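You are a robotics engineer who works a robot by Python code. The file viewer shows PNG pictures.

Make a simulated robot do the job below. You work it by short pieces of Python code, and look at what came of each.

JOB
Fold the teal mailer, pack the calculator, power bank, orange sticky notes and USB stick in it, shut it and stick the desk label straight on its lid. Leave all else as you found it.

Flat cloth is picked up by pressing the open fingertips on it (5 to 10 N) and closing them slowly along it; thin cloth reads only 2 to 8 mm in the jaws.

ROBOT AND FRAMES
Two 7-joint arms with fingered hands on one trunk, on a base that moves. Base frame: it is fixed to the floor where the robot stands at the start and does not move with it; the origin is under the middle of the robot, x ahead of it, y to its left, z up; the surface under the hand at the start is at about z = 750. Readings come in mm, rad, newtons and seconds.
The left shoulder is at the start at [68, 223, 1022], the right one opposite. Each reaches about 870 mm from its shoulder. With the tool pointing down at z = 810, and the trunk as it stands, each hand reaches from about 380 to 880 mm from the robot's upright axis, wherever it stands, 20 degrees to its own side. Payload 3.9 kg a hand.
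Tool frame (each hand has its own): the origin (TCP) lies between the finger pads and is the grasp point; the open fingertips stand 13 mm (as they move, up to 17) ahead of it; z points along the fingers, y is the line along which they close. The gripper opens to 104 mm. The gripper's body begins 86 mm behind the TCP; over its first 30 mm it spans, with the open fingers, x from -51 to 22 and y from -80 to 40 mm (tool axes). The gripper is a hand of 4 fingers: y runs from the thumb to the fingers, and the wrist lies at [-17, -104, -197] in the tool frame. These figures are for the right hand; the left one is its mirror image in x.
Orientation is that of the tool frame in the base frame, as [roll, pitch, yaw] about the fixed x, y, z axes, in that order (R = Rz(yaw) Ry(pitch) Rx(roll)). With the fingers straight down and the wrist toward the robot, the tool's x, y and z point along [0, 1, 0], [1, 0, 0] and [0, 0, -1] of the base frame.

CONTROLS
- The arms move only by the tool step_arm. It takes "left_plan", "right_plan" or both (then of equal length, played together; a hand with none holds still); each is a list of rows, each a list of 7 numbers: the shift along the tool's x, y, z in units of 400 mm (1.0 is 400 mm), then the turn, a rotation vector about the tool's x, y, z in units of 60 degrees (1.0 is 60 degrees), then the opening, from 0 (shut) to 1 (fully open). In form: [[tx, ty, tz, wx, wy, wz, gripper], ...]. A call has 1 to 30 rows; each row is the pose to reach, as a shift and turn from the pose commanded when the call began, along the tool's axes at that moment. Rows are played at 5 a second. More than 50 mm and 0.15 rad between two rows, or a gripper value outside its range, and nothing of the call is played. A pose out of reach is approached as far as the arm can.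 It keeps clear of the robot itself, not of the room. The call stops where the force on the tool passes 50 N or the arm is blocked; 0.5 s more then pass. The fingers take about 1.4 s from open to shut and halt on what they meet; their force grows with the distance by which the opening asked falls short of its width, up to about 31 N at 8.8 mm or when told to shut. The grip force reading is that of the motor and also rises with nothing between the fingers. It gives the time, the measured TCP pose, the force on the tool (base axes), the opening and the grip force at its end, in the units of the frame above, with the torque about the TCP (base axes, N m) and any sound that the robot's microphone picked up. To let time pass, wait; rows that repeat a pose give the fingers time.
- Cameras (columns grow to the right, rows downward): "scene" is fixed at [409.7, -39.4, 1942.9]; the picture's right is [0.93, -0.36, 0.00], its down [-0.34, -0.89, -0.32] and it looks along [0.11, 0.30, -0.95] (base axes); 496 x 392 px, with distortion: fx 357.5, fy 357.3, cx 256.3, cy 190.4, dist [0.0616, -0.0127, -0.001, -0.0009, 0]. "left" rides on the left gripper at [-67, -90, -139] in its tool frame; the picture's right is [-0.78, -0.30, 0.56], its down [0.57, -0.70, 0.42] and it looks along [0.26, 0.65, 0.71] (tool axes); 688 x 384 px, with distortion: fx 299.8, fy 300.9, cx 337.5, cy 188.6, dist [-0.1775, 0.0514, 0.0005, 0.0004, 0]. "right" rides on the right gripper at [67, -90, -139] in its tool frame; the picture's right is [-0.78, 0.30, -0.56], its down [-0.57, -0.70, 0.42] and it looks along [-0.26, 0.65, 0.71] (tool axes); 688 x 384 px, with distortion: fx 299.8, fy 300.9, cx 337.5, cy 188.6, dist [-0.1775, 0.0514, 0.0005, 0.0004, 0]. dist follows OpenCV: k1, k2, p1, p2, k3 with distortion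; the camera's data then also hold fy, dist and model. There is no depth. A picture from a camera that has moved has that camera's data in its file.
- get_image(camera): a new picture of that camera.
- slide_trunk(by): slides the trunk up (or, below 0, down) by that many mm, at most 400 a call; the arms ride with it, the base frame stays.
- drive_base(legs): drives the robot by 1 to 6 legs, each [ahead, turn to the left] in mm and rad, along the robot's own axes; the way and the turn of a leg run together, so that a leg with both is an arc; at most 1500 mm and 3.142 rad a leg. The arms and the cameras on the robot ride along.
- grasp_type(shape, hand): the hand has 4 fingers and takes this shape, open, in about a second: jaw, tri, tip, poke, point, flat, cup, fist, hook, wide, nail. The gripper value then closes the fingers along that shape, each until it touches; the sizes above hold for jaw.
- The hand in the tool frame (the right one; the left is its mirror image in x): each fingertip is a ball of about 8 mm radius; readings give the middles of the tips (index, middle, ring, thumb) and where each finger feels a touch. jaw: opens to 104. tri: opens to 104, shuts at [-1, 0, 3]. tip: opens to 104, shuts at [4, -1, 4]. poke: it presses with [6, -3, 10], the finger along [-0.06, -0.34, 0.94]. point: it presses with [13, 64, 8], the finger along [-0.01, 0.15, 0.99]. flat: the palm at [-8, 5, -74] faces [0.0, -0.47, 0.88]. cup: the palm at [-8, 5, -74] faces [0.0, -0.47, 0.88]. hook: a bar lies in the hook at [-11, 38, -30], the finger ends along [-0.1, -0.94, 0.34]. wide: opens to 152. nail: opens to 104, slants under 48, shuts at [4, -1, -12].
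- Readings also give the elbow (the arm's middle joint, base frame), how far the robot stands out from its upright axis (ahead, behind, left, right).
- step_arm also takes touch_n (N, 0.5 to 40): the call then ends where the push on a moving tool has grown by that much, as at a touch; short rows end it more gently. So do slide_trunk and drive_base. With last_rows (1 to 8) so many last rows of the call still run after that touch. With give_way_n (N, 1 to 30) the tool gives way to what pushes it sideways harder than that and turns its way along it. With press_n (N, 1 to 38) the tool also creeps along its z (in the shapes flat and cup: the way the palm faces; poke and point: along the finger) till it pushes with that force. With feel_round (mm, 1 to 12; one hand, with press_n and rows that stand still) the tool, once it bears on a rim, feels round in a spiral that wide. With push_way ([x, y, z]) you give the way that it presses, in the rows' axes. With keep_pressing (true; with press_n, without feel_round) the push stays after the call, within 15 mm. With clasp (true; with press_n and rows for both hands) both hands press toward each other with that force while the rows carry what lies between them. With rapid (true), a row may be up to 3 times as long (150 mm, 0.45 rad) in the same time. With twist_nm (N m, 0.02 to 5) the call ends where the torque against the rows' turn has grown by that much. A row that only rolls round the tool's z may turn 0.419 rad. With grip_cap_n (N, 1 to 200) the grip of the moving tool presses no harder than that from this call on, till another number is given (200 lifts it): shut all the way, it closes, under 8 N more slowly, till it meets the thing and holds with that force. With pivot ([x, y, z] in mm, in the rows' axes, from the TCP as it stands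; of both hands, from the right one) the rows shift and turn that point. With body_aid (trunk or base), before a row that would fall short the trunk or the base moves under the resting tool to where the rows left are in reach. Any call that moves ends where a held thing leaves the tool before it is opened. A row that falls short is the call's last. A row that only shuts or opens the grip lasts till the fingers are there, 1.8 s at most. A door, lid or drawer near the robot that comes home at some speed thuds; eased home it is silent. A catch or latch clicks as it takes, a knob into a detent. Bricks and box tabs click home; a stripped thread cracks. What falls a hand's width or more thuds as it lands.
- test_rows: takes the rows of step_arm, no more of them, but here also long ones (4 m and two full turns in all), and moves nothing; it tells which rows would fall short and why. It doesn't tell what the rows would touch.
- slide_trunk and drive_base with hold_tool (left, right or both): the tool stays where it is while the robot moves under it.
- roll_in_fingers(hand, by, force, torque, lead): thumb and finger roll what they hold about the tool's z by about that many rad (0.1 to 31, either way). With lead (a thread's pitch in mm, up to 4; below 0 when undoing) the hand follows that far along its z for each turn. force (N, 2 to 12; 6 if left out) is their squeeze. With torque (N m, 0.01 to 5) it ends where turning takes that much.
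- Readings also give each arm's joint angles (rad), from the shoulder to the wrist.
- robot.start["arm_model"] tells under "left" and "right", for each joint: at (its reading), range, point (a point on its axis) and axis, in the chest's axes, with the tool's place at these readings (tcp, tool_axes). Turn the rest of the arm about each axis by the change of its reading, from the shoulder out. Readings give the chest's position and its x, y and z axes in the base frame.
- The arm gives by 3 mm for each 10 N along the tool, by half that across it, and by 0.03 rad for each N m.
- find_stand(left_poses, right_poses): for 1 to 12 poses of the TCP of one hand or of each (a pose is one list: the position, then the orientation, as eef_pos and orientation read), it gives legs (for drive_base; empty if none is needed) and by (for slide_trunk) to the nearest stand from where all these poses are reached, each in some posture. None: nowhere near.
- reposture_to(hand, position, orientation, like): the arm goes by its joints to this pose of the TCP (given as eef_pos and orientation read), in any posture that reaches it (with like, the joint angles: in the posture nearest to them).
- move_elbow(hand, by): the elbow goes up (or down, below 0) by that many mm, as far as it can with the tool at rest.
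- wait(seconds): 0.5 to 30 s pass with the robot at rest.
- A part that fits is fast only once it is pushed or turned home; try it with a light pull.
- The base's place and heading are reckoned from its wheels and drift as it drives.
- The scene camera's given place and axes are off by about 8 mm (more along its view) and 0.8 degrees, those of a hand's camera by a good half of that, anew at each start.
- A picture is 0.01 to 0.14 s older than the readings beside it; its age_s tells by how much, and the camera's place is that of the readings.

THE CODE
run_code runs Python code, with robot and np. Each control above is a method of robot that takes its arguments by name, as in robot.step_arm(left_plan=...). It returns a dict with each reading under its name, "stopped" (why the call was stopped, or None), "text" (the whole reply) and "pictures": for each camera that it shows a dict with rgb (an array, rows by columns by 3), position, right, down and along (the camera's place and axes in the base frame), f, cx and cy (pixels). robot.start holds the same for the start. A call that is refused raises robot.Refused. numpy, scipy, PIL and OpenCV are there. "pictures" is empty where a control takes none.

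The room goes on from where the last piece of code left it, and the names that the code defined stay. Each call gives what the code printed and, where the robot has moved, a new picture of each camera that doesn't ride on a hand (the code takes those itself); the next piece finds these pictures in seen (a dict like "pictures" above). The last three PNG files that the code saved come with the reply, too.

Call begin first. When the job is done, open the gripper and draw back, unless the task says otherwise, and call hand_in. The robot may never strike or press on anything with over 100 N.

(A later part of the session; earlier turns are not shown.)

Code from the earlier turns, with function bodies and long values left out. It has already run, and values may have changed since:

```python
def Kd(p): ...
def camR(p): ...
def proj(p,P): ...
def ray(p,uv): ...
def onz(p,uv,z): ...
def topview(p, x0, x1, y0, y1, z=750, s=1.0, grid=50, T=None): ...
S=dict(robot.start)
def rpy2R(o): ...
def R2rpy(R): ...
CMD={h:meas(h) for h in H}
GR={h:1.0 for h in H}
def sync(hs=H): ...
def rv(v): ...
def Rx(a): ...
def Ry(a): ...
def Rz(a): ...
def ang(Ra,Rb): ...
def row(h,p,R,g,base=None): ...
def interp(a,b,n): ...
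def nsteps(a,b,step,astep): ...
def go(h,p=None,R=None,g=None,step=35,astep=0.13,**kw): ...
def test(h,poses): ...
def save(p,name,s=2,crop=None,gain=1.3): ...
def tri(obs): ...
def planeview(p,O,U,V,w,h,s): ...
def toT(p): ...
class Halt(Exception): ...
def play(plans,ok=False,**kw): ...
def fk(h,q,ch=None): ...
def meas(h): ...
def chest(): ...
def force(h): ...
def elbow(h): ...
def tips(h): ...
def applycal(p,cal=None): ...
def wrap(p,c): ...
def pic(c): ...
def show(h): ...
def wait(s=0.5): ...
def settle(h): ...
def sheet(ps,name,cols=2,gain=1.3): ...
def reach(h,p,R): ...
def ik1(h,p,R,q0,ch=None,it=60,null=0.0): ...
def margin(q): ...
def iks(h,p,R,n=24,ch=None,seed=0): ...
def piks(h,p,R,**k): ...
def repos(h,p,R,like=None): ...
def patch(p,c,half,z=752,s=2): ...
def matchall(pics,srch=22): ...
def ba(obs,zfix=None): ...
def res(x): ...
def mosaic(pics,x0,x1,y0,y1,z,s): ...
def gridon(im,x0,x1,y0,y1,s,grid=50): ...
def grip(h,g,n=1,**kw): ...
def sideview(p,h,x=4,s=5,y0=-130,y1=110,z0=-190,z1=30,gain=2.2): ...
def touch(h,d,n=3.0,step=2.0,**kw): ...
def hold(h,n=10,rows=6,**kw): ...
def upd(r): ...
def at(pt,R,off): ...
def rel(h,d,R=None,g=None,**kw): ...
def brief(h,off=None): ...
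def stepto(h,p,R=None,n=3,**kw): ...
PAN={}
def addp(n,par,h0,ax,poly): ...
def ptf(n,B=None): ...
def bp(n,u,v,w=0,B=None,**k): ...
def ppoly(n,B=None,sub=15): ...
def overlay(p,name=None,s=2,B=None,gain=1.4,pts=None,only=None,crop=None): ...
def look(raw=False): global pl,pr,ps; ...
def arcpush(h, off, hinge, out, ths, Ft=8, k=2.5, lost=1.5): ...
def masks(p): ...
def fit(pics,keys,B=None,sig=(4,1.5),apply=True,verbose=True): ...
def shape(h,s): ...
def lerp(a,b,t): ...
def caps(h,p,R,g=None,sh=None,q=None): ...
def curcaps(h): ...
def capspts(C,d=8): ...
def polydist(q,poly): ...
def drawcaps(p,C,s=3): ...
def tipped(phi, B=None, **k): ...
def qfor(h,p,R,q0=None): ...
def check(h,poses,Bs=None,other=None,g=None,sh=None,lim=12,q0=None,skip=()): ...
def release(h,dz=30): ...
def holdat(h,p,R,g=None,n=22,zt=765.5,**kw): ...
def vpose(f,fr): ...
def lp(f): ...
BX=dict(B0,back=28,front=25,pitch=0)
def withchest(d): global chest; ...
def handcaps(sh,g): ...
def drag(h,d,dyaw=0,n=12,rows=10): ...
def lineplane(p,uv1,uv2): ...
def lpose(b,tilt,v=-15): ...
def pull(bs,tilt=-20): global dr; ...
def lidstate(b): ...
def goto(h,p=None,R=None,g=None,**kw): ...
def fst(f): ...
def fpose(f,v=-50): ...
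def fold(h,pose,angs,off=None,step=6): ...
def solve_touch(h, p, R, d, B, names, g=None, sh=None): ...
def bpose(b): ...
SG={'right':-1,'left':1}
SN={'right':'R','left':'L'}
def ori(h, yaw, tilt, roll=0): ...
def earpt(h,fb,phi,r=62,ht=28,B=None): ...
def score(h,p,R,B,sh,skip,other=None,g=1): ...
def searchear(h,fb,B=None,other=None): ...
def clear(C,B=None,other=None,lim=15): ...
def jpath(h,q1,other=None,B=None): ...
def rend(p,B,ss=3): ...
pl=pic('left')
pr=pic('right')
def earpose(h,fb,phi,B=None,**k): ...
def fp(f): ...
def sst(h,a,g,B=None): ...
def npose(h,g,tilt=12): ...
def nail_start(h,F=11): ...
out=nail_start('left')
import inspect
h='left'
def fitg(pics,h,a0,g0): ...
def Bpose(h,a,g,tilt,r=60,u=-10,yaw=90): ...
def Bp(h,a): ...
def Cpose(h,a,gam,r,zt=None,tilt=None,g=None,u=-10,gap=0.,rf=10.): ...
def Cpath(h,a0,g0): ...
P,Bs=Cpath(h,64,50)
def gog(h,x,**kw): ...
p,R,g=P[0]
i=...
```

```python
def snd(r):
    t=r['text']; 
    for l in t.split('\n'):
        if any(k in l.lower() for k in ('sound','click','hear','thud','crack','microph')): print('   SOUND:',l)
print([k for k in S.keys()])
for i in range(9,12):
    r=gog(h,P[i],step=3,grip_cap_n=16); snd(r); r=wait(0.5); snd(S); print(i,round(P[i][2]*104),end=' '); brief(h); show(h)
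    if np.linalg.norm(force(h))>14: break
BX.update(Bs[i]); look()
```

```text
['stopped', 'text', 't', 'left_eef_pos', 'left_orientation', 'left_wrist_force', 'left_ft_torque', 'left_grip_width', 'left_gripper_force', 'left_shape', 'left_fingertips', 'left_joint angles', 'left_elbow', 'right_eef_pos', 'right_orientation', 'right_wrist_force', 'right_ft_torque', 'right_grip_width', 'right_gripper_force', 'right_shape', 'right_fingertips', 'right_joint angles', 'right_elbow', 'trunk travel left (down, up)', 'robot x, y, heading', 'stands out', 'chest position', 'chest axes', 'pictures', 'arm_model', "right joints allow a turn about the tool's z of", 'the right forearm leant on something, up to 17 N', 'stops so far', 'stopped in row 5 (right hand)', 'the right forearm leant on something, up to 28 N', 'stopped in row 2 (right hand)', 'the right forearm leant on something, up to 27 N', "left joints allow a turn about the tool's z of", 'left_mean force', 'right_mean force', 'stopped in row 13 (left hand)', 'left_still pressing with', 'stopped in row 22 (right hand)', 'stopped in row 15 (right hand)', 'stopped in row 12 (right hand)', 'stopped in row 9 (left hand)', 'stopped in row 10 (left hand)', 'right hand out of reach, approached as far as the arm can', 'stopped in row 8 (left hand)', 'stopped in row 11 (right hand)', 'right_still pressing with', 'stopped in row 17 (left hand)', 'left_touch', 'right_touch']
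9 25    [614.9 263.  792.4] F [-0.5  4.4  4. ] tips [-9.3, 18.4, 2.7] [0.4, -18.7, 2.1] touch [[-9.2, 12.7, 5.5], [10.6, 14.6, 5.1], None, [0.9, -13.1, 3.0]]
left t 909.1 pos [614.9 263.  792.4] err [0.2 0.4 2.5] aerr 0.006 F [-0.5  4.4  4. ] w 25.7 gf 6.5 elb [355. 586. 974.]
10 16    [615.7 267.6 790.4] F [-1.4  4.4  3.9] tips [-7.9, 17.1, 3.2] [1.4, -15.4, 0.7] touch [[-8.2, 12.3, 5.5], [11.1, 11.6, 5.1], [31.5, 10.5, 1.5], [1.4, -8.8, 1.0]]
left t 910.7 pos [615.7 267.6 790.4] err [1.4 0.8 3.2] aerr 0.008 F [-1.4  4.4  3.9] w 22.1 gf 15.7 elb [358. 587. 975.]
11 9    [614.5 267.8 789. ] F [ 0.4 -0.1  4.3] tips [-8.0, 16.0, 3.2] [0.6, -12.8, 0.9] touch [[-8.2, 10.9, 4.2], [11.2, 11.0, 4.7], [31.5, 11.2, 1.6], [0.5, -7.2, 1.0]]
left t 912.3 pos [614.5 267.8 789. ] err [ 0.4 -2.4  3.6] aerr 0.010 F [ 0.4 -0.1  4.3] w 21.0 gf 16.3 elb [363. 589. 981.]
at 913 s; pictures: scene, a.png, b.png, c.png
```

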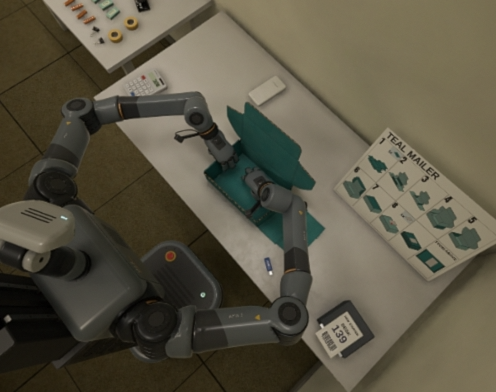

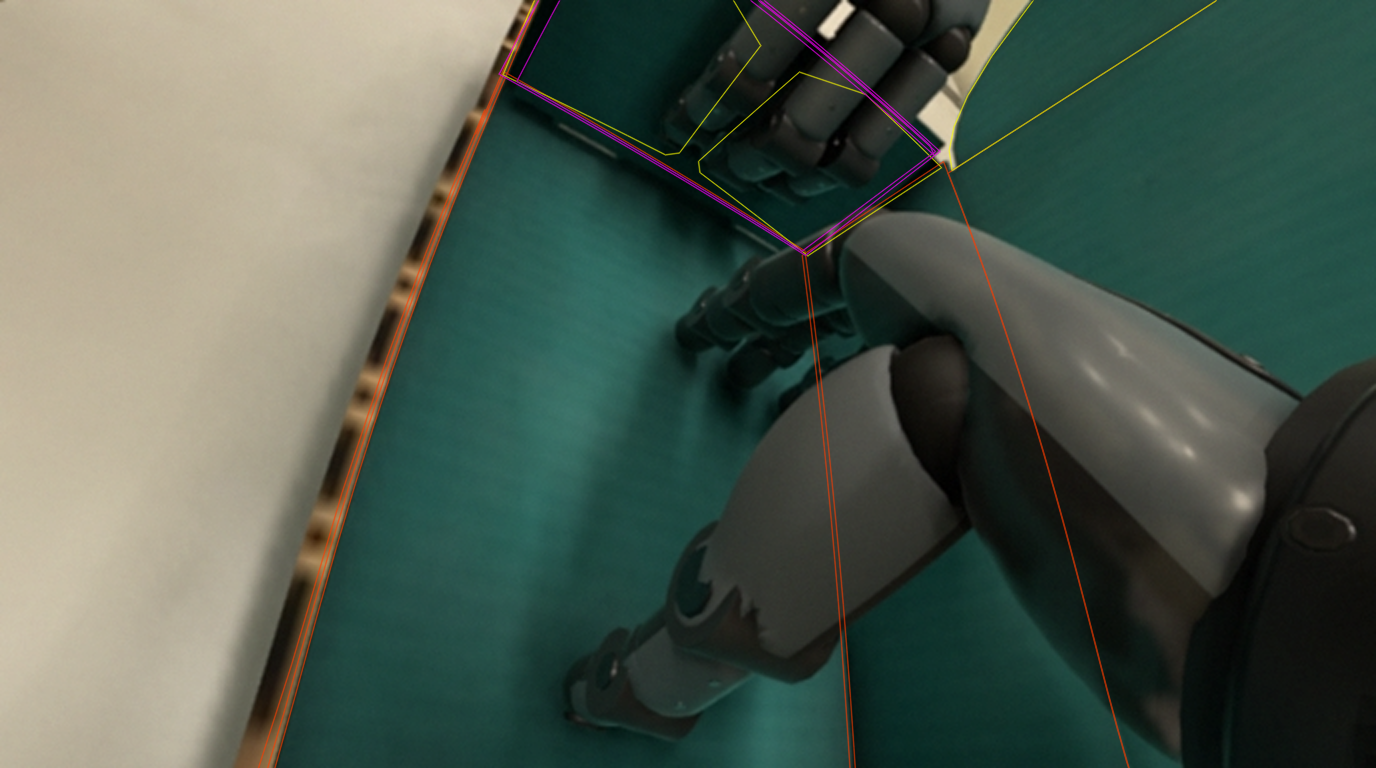

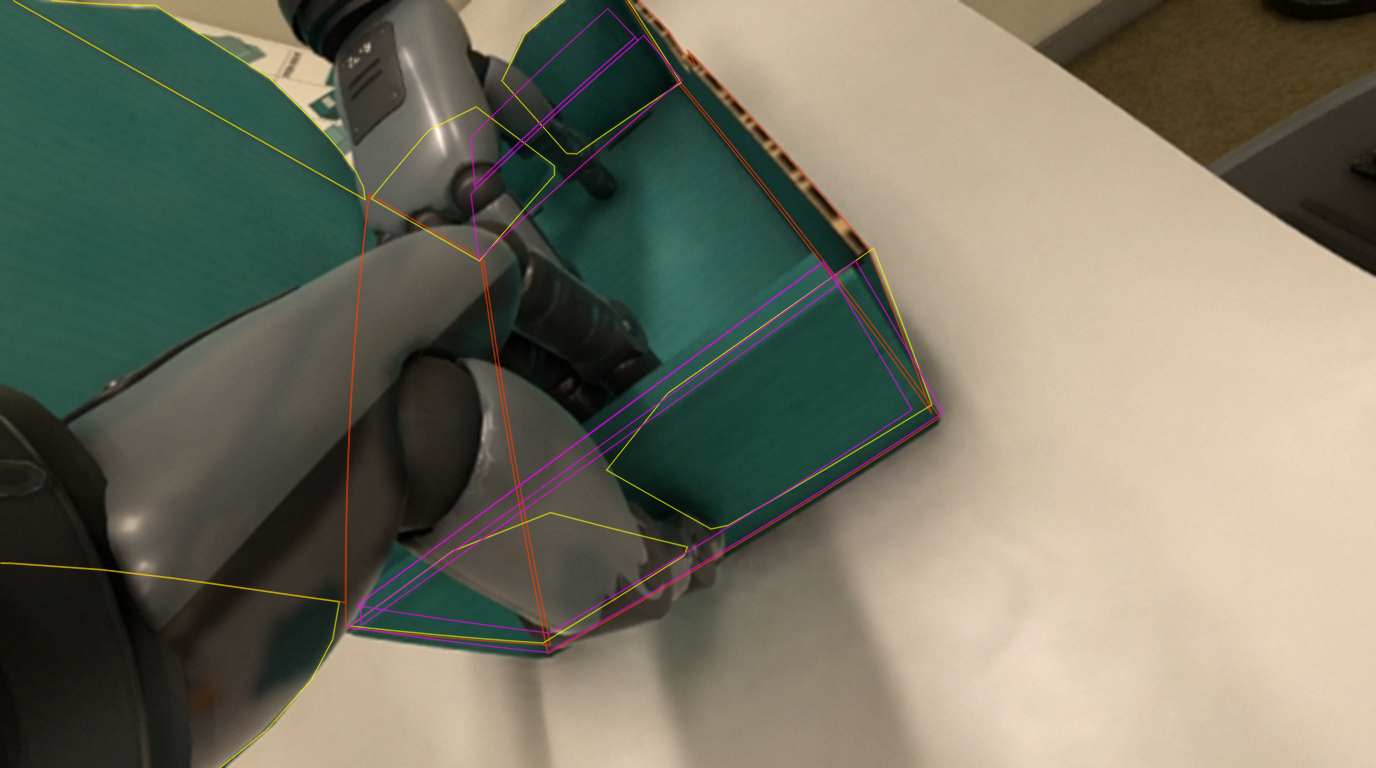

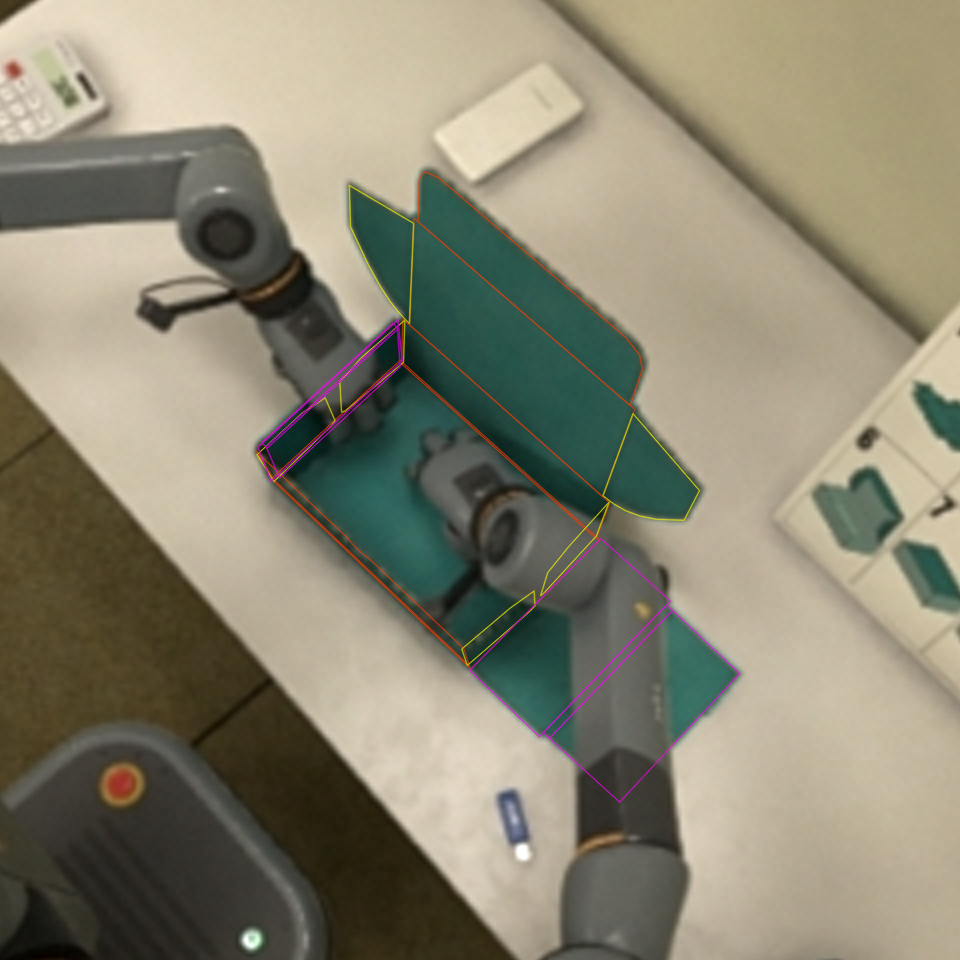

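```python
from PIL import Image
def zoom(p,box,name,s=4,gamma=0.6):
    x0,y0,x1,y1=box; a=p['rgb'][y0:y1,x0:x1].astype(float)/255
    a=(np.clip(a,0,1)**gamma*255).astype(np.uint8)
    Image.fromarray(a).resize(((x1-x0)*s,(y1-y0)*s),Image.BICUBIC).save(name)
zoom(pr,(230,0,500,150),'a.png',s=5); zoom(pl,(300,90,500,250),'b.png',s=6); zoom(pl,(140,240,320,350),'c.png',s=6)
print(S['text'])
```

```text
t: 912.3
left_eef_pos: [481.8, 466.0, 789.0]
left_orientation: [-3.111, -0.006, 0.437]
left_wrist_force: [0.4, 0.0, 4.3]
left_mean force: [1.07, 0.75, 5.14]
left_ft_torque: [0.01, -0.01, -0.01]
left_grip_width: 21.0
left_gripper_force: 16.3
left_shape: jaw
left_fingertips: [[-8.0, 16.0, 3.2], [10.6, 17.7, 2.6], [30.9, 16.8, -0.9], [0.6, -12.8, 0.9]]
left_touch: [[-8.2, 10.9, 4.2], [11.2, 11.0, 4.7], [31.5, 11.2, 1.6], [0.5, -7.2, 1.0]]
left_joint angles: [0.815, 1.007, -0.86, 1.571, -1.381, 1.155, 2.15]
left_elbow: [133.5, 678.5, 980.9]
right_eef_pos: [552.3, 339.2, 762.3]
right_orientation: [3.115, 0.008, -3.024]
right_wrist_force: [0.2, -0.1, 27.9]
right_mean force: [0.39, -0.6, 27.75]
right_still pressing with: 28
right_ft_torque: [0.13, -0.07, 0.0]
right_grip_width: 90.1
right_gripper_force: 0.1
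right_shape: jaw
right_fingertips: [[12.5, 58.4, 3.1], [-10.9, 59.5, 2.7], [-35.6, 60.4, 0.6], [-0.8, -58.2, 1.2]]
right_touch: [-, [-9.7, 63.9, 12.0], -, [4.5, -65.2, 7.6]]
right_joint angles: [1.204, 1.009, -1.456, 1.555, -1.136, 0.679, 2.316]
right_elbow: [477.5, -80.4, 1045.3]
trunk travel left (down, up): [-516.0, 424.0]
robot x, y, heading: [44.6, 174.8, 0.376]
stands out: [610.0, 235.0, 503.0, 477.0]
chest position: [36.3, 176.9, 1063.9]
chest axes: [[0.9313, 0.3642, 0.0033], [-0.3642, 0.9313, -0.0002], [-0.0032, -0.0011, 1.0]]
stops so far: 2
at 913 s; pictures: a.png, b.png, c.png
```

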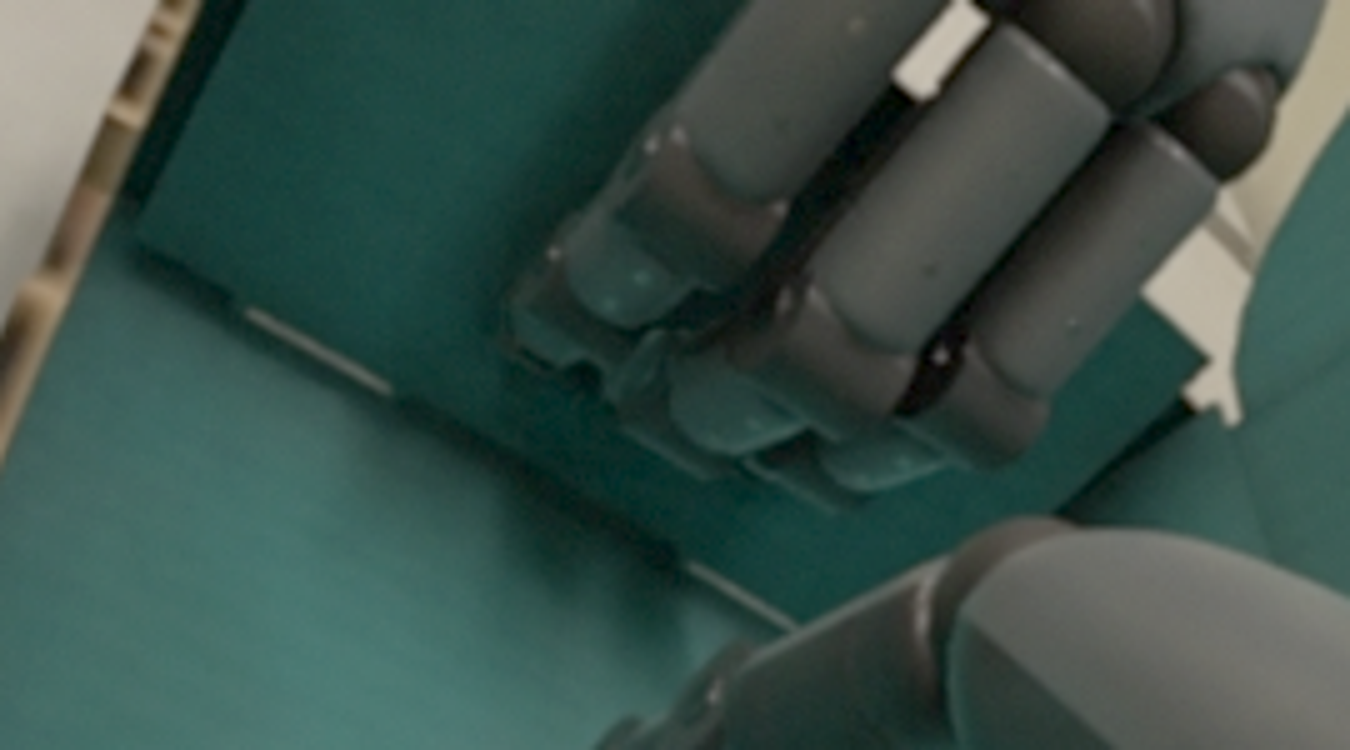

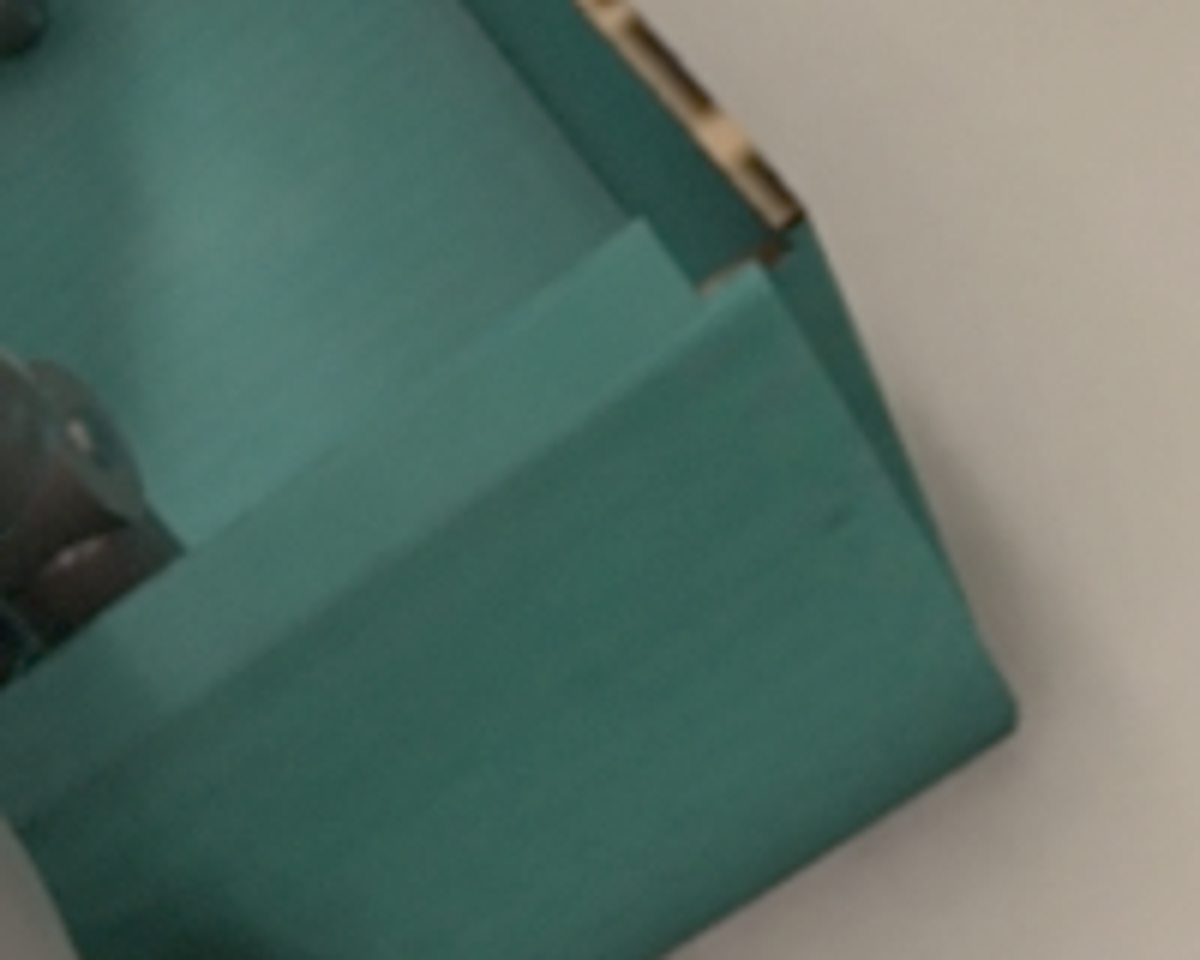

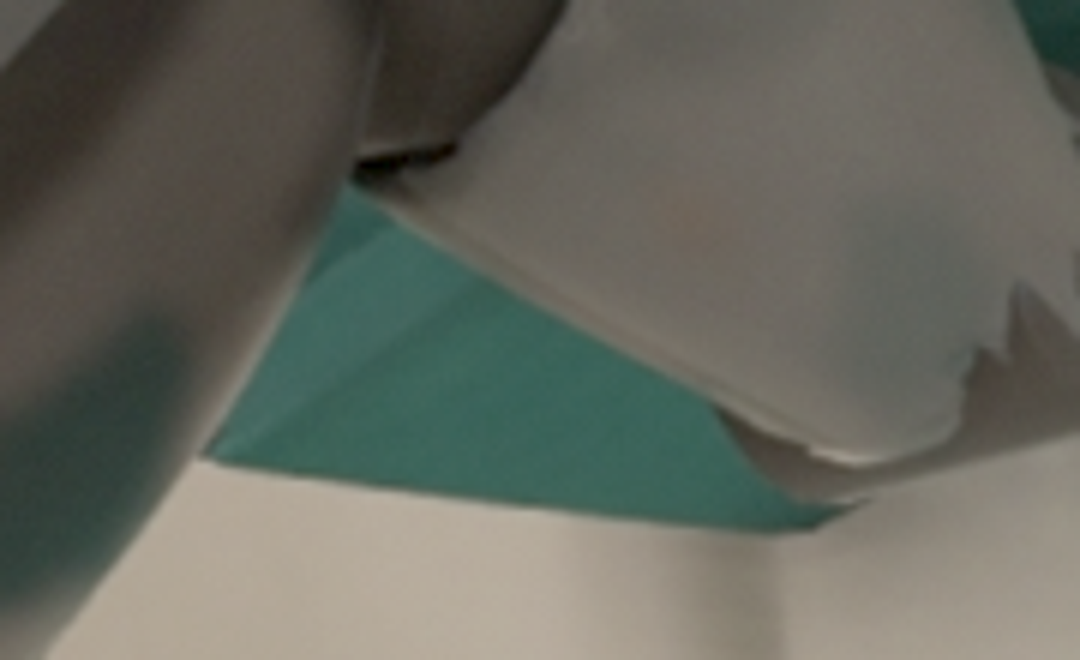

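```python
print({k:PAN[k] for k in ('innerL','stripL','sideL','earFL','front')})
def tobox(P,B=None):
    R,t=ptf('base',B or BX); return (np.array(P)-t)@R
def onu(p,px,axis,val):
    o,d=ray(p,*px) if len(inspect.signature(ray).parameters)>2 else ray(p,px)
    R,t=ptf('base',BX); o=(o-t)@R; d=d@R
    return (o+d*(val-o[axis])/d[axis]).round(1)
try:
    for nm,p,px,ax,val in [('strip far',pl,(406.7,126.3),0,-76.5),('strip near',pl,(416.7,138.7),0,-76.5),('outer top',pl,(425.8,133.7),0,-81.5),('outer top2',pl,(428.3,137.5),0,-81.5),('outer bot',pl,(469.7,209.2),2,-2.5),
      ('inner top back',pr,(471.6,72.4),0,76.5),('inner bot front',pr,(257.6,48.6),0,-76.5),('inner bot front z3',pr,(257.6,48.6),2,3),('tab',pr,(279.4,62.4),2,1),('tab',pr,(308,78.4),2,1),('tab',pr,(367.6,113.2),2,1)]:
        print(nm,onu(p,px,ax,val))
except Exception as e: print(e)
```

```text
{'innerL': {'par': 'stripL', 'h0': array([  0.  , 214.  ,  -1.25]), 'ax': array([1., 0., 0.]), 'poly': array([[-78., 214.,   0.],
       [ 78., 214.,   0.],
       [ 76., 292.,   0.],
       [-76., 292.,   0.]])}, 'stripL': {'par': 'sideL', 'h0': array([  0.  , 207.  ,  -1.25]), 'ax': array([1., 0., 0.]), 'poly': array([[-78., 207.,   0.],
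       [ 78., 207.,   0.],
       [ 78., 214.,   0.],
       [-78., 214.,   0.]])}, 'sideL': {'par': 'base', 'h0': array([  0.  , 125.  ,  -1.25]), 'ax': array([1., 0., 0.]), 'poly': array([[-83., 125.,   0.],
       [ 83., 125.,   0.],
       [ 83., 207.,   0.],
       [-83., 207.,   0.]])}, 'earFL': {'par': 'front', 'h0': array([  0.  , 122.  ,  -1.25]), 'ax': array([1., 0., 0.]), 'poly': array([[ -84. ,  122. ,    0. ],
       [ -84. ,  195. ,    0. ],
       [ -88. ,  199.5,    0. ],
       [-145. ,  199.5,    0. ],
       [-157. ,  174. ,    0. ],
       [-160. ,  122. ,    0. ]])}, 'front': {'par': 'base', 'h0': array([-81.5 ,   0.  ,  -1.25]), 'ax': array([0., 1., 0.]), 'poly': array([[ -81.5, -122. ,    0. ],
       [ -81.5,  122. ,    0. ],
       [-162.5,  122. ,    0. ],
       [-162.5,   11. ,    0. ],
       [-155. ,    8. ,    0. ],
       [-152. ,    0. ,    0. ],
       [-155. ,   -8. ,    0. ],
       [-162.5,  -11. ,    0. ],
       [-162.5, -122. ,    0. ]])}}
not enough values to unpack (expected 2, got 1)
at 913 s; pictures: none, as the robot has not moved
```

```python
def onu(p,px,axis,val):
    d=ray(p,[px])[0]; o=np.array(p['position'],float)
    R,t=ptf('base',BX); o=(o-t)@R; d=d@R
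    return (o+d*(val-o[axis])/d[axis]).round(1)
print(pl['position'],meas('left')[0])
for nm,p,px,ax,val in [('strip far',pl,(406.7,126.3),0,-78),('strip near',pl,(416.7,138.7),0,-78),('outer top',pl,(425.8,133.7),0,-83),('outer top2',pl,(428.3,137.5),0,-83),('outer bot',pl,(469.7,209.2),2,-2.5),
      ('inner top back',pr,(471.6,72.4),0,78),('inner bot front',pr,(257.6,48.6),0,-76),('inner bot front z3',pr,(257.6,48.6),2,3),('tab',pr,(279.4,62.4),2,1),('tab',pr,(308,78.4),2,1),('tab',pr,(367.6,113.2),2,1)]:
    print(nm,onu(p,px,ax,val))
print('tips box',[tobox(meas('left')[0]+meas('left')[1]@np.array(t)).round(1) for t in S['left_touch']])
```

```text
[543.744 345.265 925.817] [614.485 267.759 789.   ]
strip far [-78.  105.8  69.6]
strip near [-78.  119.5  74.9]
outer top [-83.  111.1  63.8]
outer top2 [-83.  111.8  61.3]
outer bot [-81.4 124.5  -2.5]
inner top back [ 78.  118.7  85. ]
inner bot front [-76.   82.3  20.9]
inner bot front z3 [-73.9 108.6   3. ]
tab [-54.4 109.5   1. ]
tab [-28.1 109.6   1. ]
tab [ 34.7 109.8   1. ]
tips box [array([-17.9, 106.2,  31.9]), array([  1.5, 106.2,  31.5]), array([ 21.8, 106. ,  34.7]), array([ -9.3, 124.3,  35.7])]
at 913 s; pictures: none, as the robot has not moved
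```

```python
for cap in (20,25,31):
    r=grip(h,0.0,3,grip_cap_n=cap,verbose=False); snd(r); wait(0.5); snd(S); print(cap,end=' '); brief(h); show(h)
    if S['left_grip_width']<13: break
look(); zoom(pr,(230,0,500,150),'a.png',s=5); zoom(pl,(300,90,500,250),'b.png',s=6)
```

```text
20    [614.7 268.7 788.3] F [-0.3  2.7  3.5] tips [-7.3, 15.0, 2.8] [0.4, -11.9, 1.3] touch [[-8.7, 9.7, 3.9], [10.3, 10.0, 3.9], [30.4, 9.6, 0.5], [1.1, -6.3, 0.7]]
left t 916.5 pos [614.7 268.7 788.3] err [ 0.7 -1.5  2.9] aerr 0.008 F [-0.3  2.7  3.5] w 17.4 gf 19.5 elb [359. 585. 977.]
25    [613.7 270.7 788.2] F [-0.5  5.1  3.3] tips [-8.8, 14.2, 2.3] [0.5, -10.0, 1.1] touch [[-7.8, 8.1, 3.5], [11.6, 8.5, 2.5], [31.0, 7.9, 0.5], [0.8, -5.2, 1.7]]
left t 918.3 pos [613.7 270.7 788.2] err [-0.4  0.5  2.8] aerr 0.006 F [-0.5  5.1  3.3] w 15.6 gf 25.4 elb [359. 585. 977.]
31    [614.1 270.6 787.3] F [-1.7  7.7  2.6] tips [-7.6, 12.8, 3.1] [0.7, -8.9, 0.5] touch [[-7.9, 7.9, 2.6], [11.4, 7.7, 3.1], [31.5, 8.3, -0.3], [1.3, -3.4, 0.5]]
left t 920.1 pos [614.1 270.6 787.3] err [0.1 0.4 1.9] aerr 0.007 F [-1.7  7.7  2.6] w 13.2 gf 31.0 elb [359. 585. 977.]
at 921 s; pictures: scene, c.png, a.png, b.png
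```

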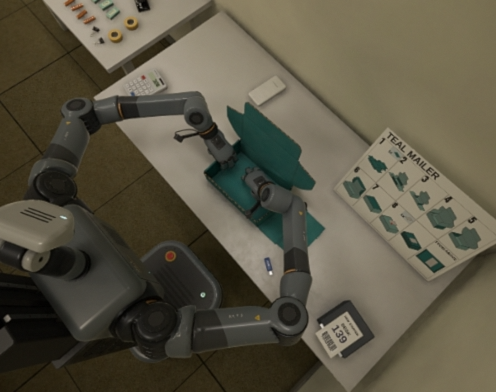

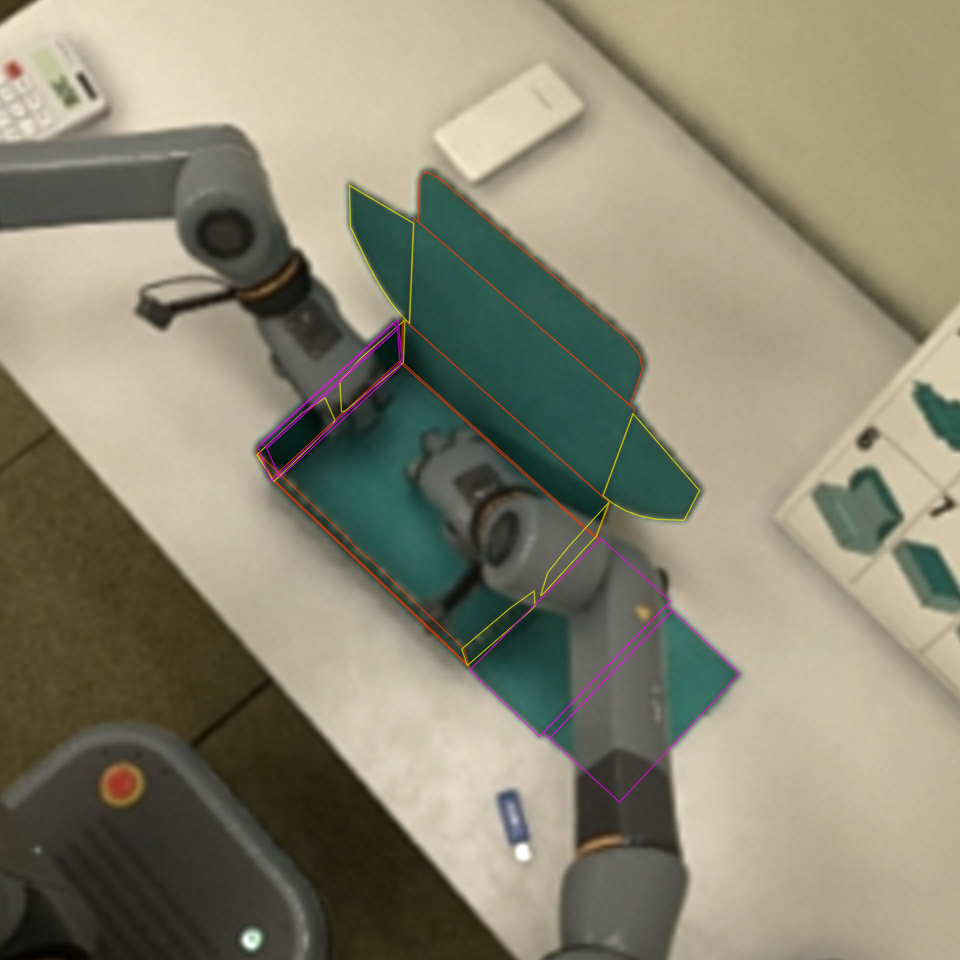

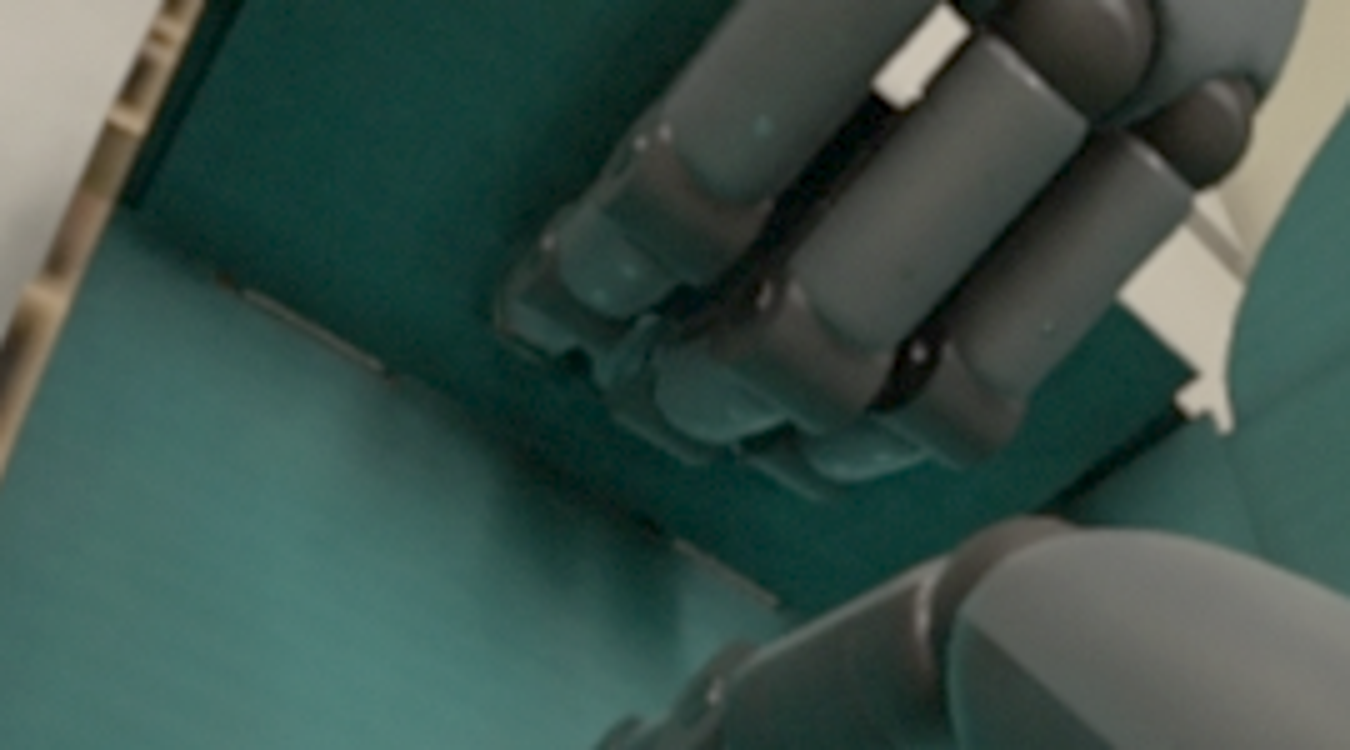

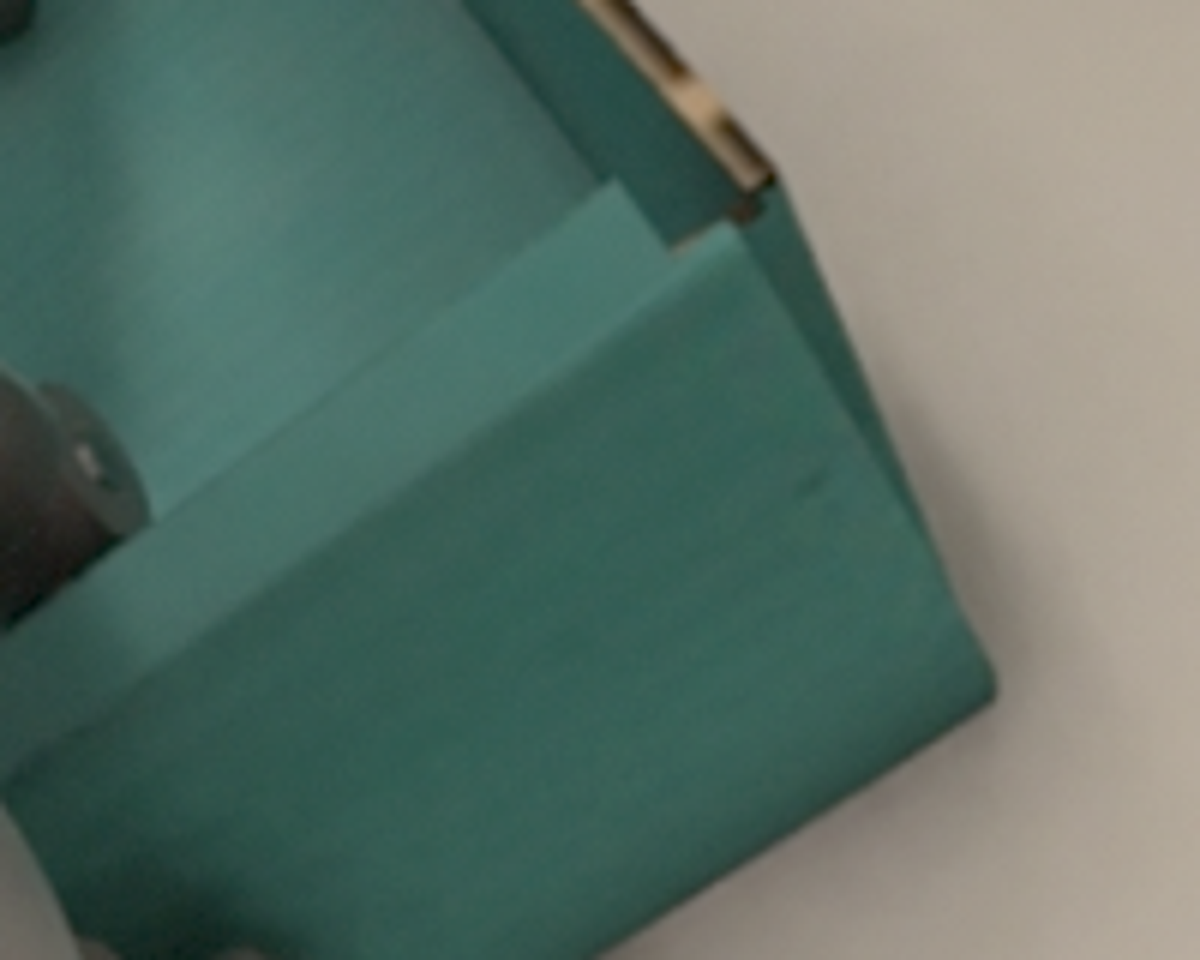

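```python
for i in range(7):
    r=stepto(h,CMD[h][0]+out*1.5,n=3); snd(r); print(i,end=' '); brief(h); print('   w',S['left_grip_width'],'FR',force('right').round(1))
    if force(h)@out<-8: break
look(); zoom(pr,(230,0,500,150),'a.png',s=5); zoom(pl,(300,90,500,250),'b.png',s=6)
```

```text
0    [614.1 271.1 787.1] F [-1.1  5.6  5.1] tips [-8.1, 12.5, 2.7] [0.9, -8.1, 1.6] touch [[-7.3, 7.3, 2.3], [11.2, 8.0, 3.1], [30.9, 8.6, -1.9], [1.7, -3.1, 0.2]]
   w 13.3 FR [ 1.8 -0.1 27.7]
1    [614.6 274.1 786. ] F [-1.8  4.   3.5] tips [-8.1, 12.5, 2.7] [-0.3, -8.2, -0.3] touch [[-8.1, 7.4, 3.3], [10.5, 7.6, 3.3], [31.5, 9.0, -0.9], [-0.6, -1.7, -0.5]]
   w 12.7 FR [ 0.1 -1.2 28.2]
2    [614.7 274.5 786.1] F [-3.1  0.5  2.1] tips [-8.3, 12.3, 3.6] [0.3, -6.2, -0.3] touch [[-8.0, 8.0, 3.4], [12.1, 8.0, 2.6], [31.4, 7.7, -0.5], [0.2, -2.0, 0.7]]
   w 12.5 FR [-0.2  0.3 26.8]
3    [614.7 274.1 787.2] F [-0.3 -1.6  2.7] tips [-8.4, 11.9, 2.7] [0.3, -6.2, -0.3] touch [[-7.8, 7.9, 3.3], [11.2, 8.8, 2.5], [31.0, 8.1, -1.3], [-0.3, -2.2, 0.1]]
   w 12.3 FR [ 0.5 -1.  28.1]
4    [614.6 274.4 787.2] F [-0.4 -3.8  2.4] tips [-7.4, 13.1, 3.4] [0.6, -6.9, -0.3] touch [[-8.6, 7.2, 3.8], [10.7, 7.9, 3.1], [30.4, 7.4, -0.9], [-0.2, -0.8, 0.2]]
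   w 11.8 FR [-0.1 -0.3 27.9]
5    [613.8 275.1 787.2] F [ 0.9 -6.6  0.8] tips [-7.4, 13.1, 3.4] [1.6, -5.9, 0.3] touch [[-8.6, 8.4, 3.4], [11.3, 8.6, 2.9], [31.2, 8.0, -1.2], [1.2, -0.2, -0.1]]
   w 11.8 FR [-0.9  0.4 27.6]
6    [613.7 275.5 787.3] F [ 3.1 -9.3  1.3] tips [-7.4, 13.1, 3.4] [1.6, -5.9, 0.3] touch [[-8.0, 9.6, 3.8], [10.9, 8.5, 2.7], [29.8, 8.8, -0.7], [0.6, -0.9, 0.7]]
   w 11.8 FR [-0.4  1.8 29.1]
at 931 s; pictures: scene, c.png, a.png, b.png
```

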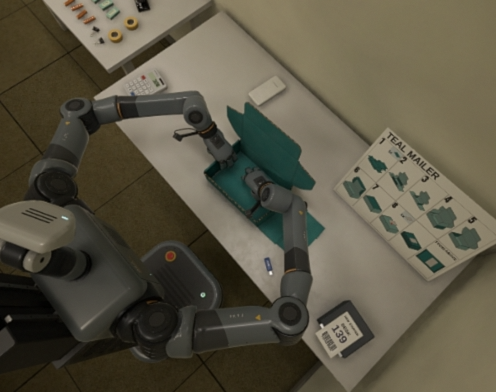

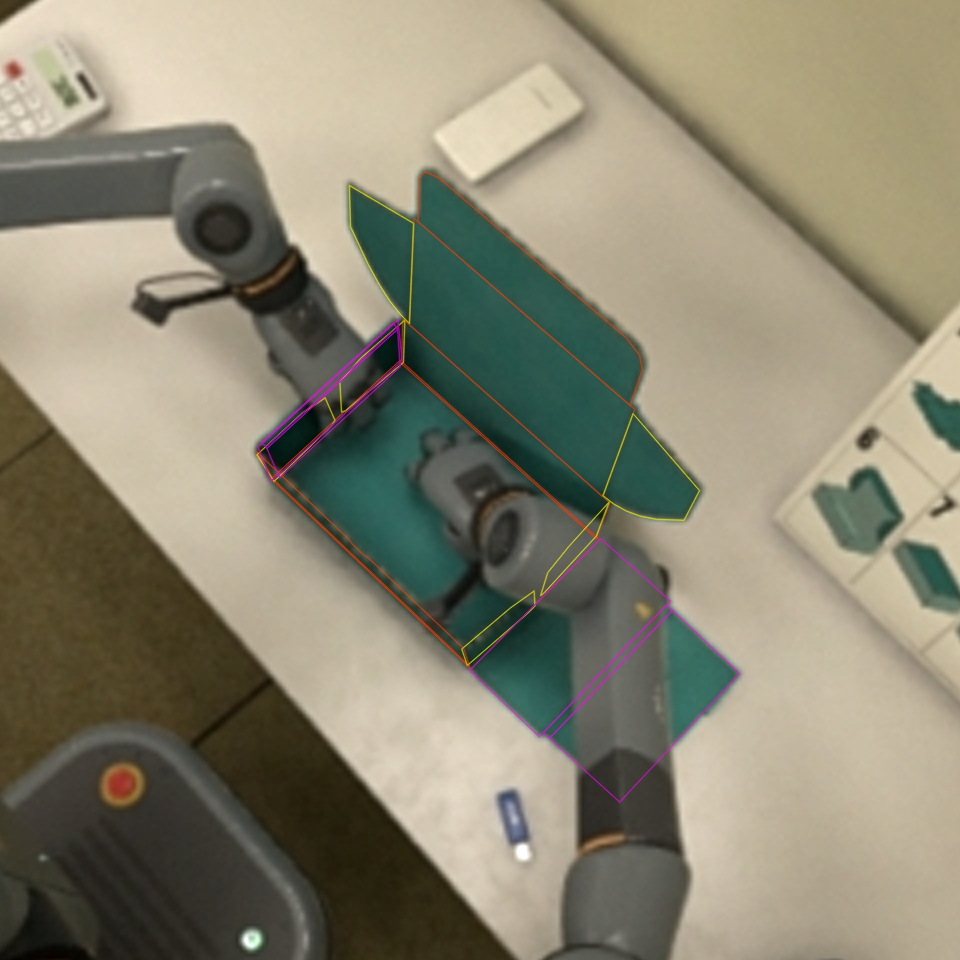

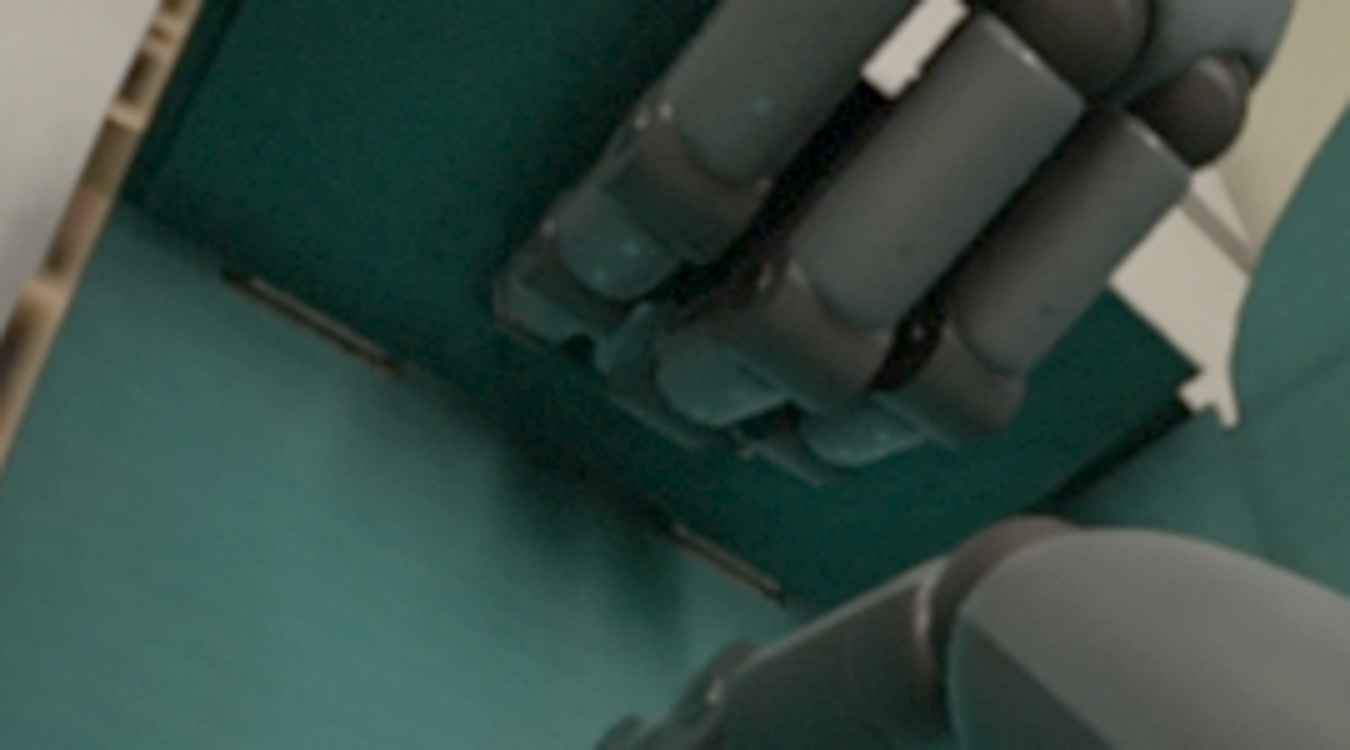

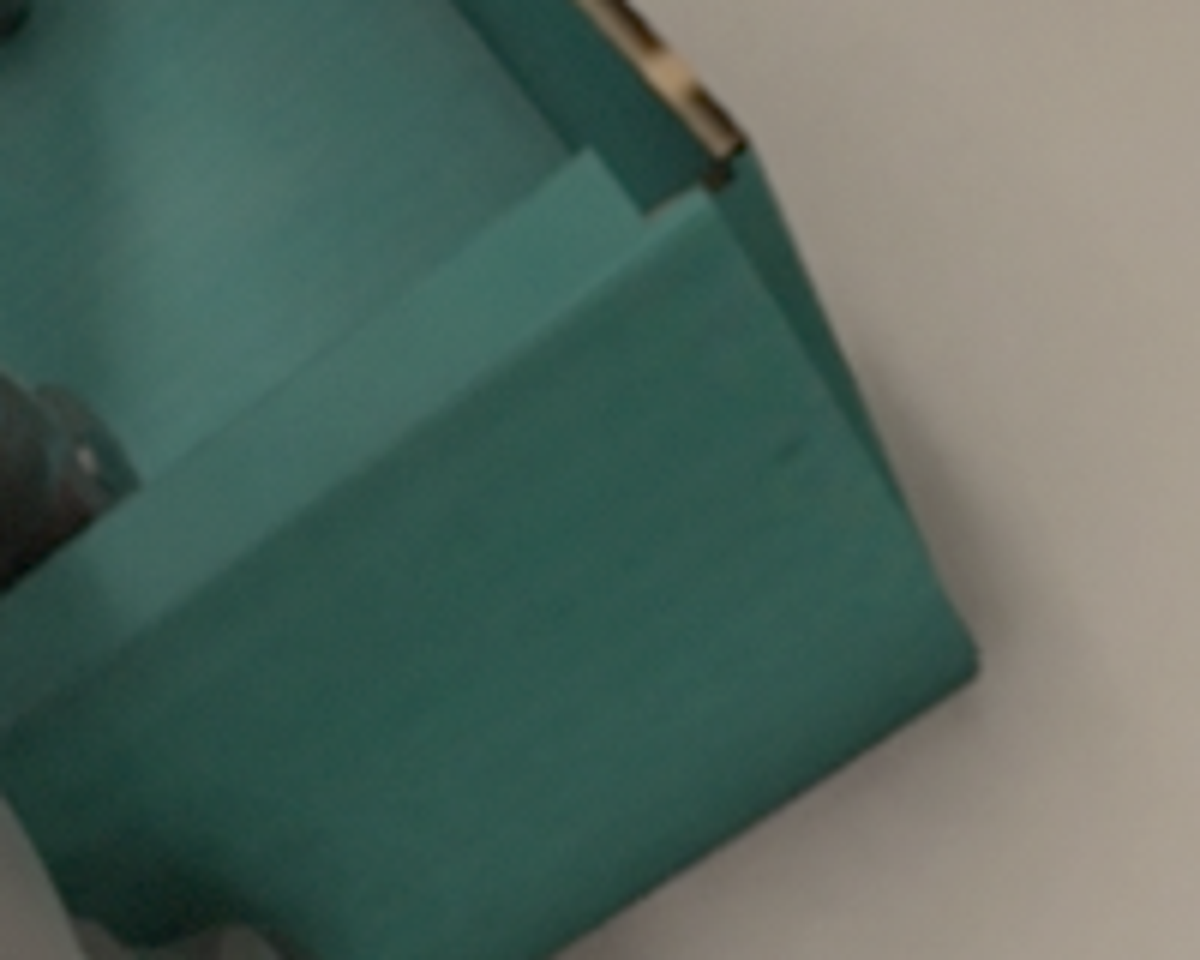

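```python
print([k for k in S.keys()][44:])
stepto(h,CMD[h][0]-out*6,n=3); brief(h)
r=grip(h,0.3,3,verbose=False); snd(r); wait(1); snd(S); brief(h); show(h)
look(); zoom(pr,(230,0,500,150),'a.png',s=5)
```

```text
['stopped in row 12 (right hand)', 'stopped in row 9 (left hand)', 'stopped in row 10 (left hand)', 'right hand out of reach, approached as far as the arm can', 'stopped in row 8 (left hand)', 'stopped in row 11 (right hand)', 'right_still pressing with', 'stopped in row 17 (left hand)', 'left_touch', 'right_touch']
   [613.4 273.2 787.4] F [1.6 3.2 3.8] tips [-7.6, 11.7, 2.9] [0.7, -6.7, 1.4] touch [[-8.2, 8.3, 3.1], [11.8, 8.1, 2.8], [30.5, 7.8, -1.0], [1.1, -1.8, 1.0]]
   [614.  274.7 788. ] F [ 0.6 -0.7  0.8] tips [-8.1, 23.6, 3.8] [-0.1, -24.4, 2.6] touch [[-8.8, 16.8, 4.4], [10.4, 16.6, 4.6], None, None]
left t 939.2 pos [614.  274.7 788. ] err [ 0.2 -0.   2.6] aerr 0.003 F [ 0.6 -0.7  0.8] w 33.0 gf 0.1 elb [360. 589. 980.]
at 940 s; pictures: scene, b.png, c.png, a.png
```

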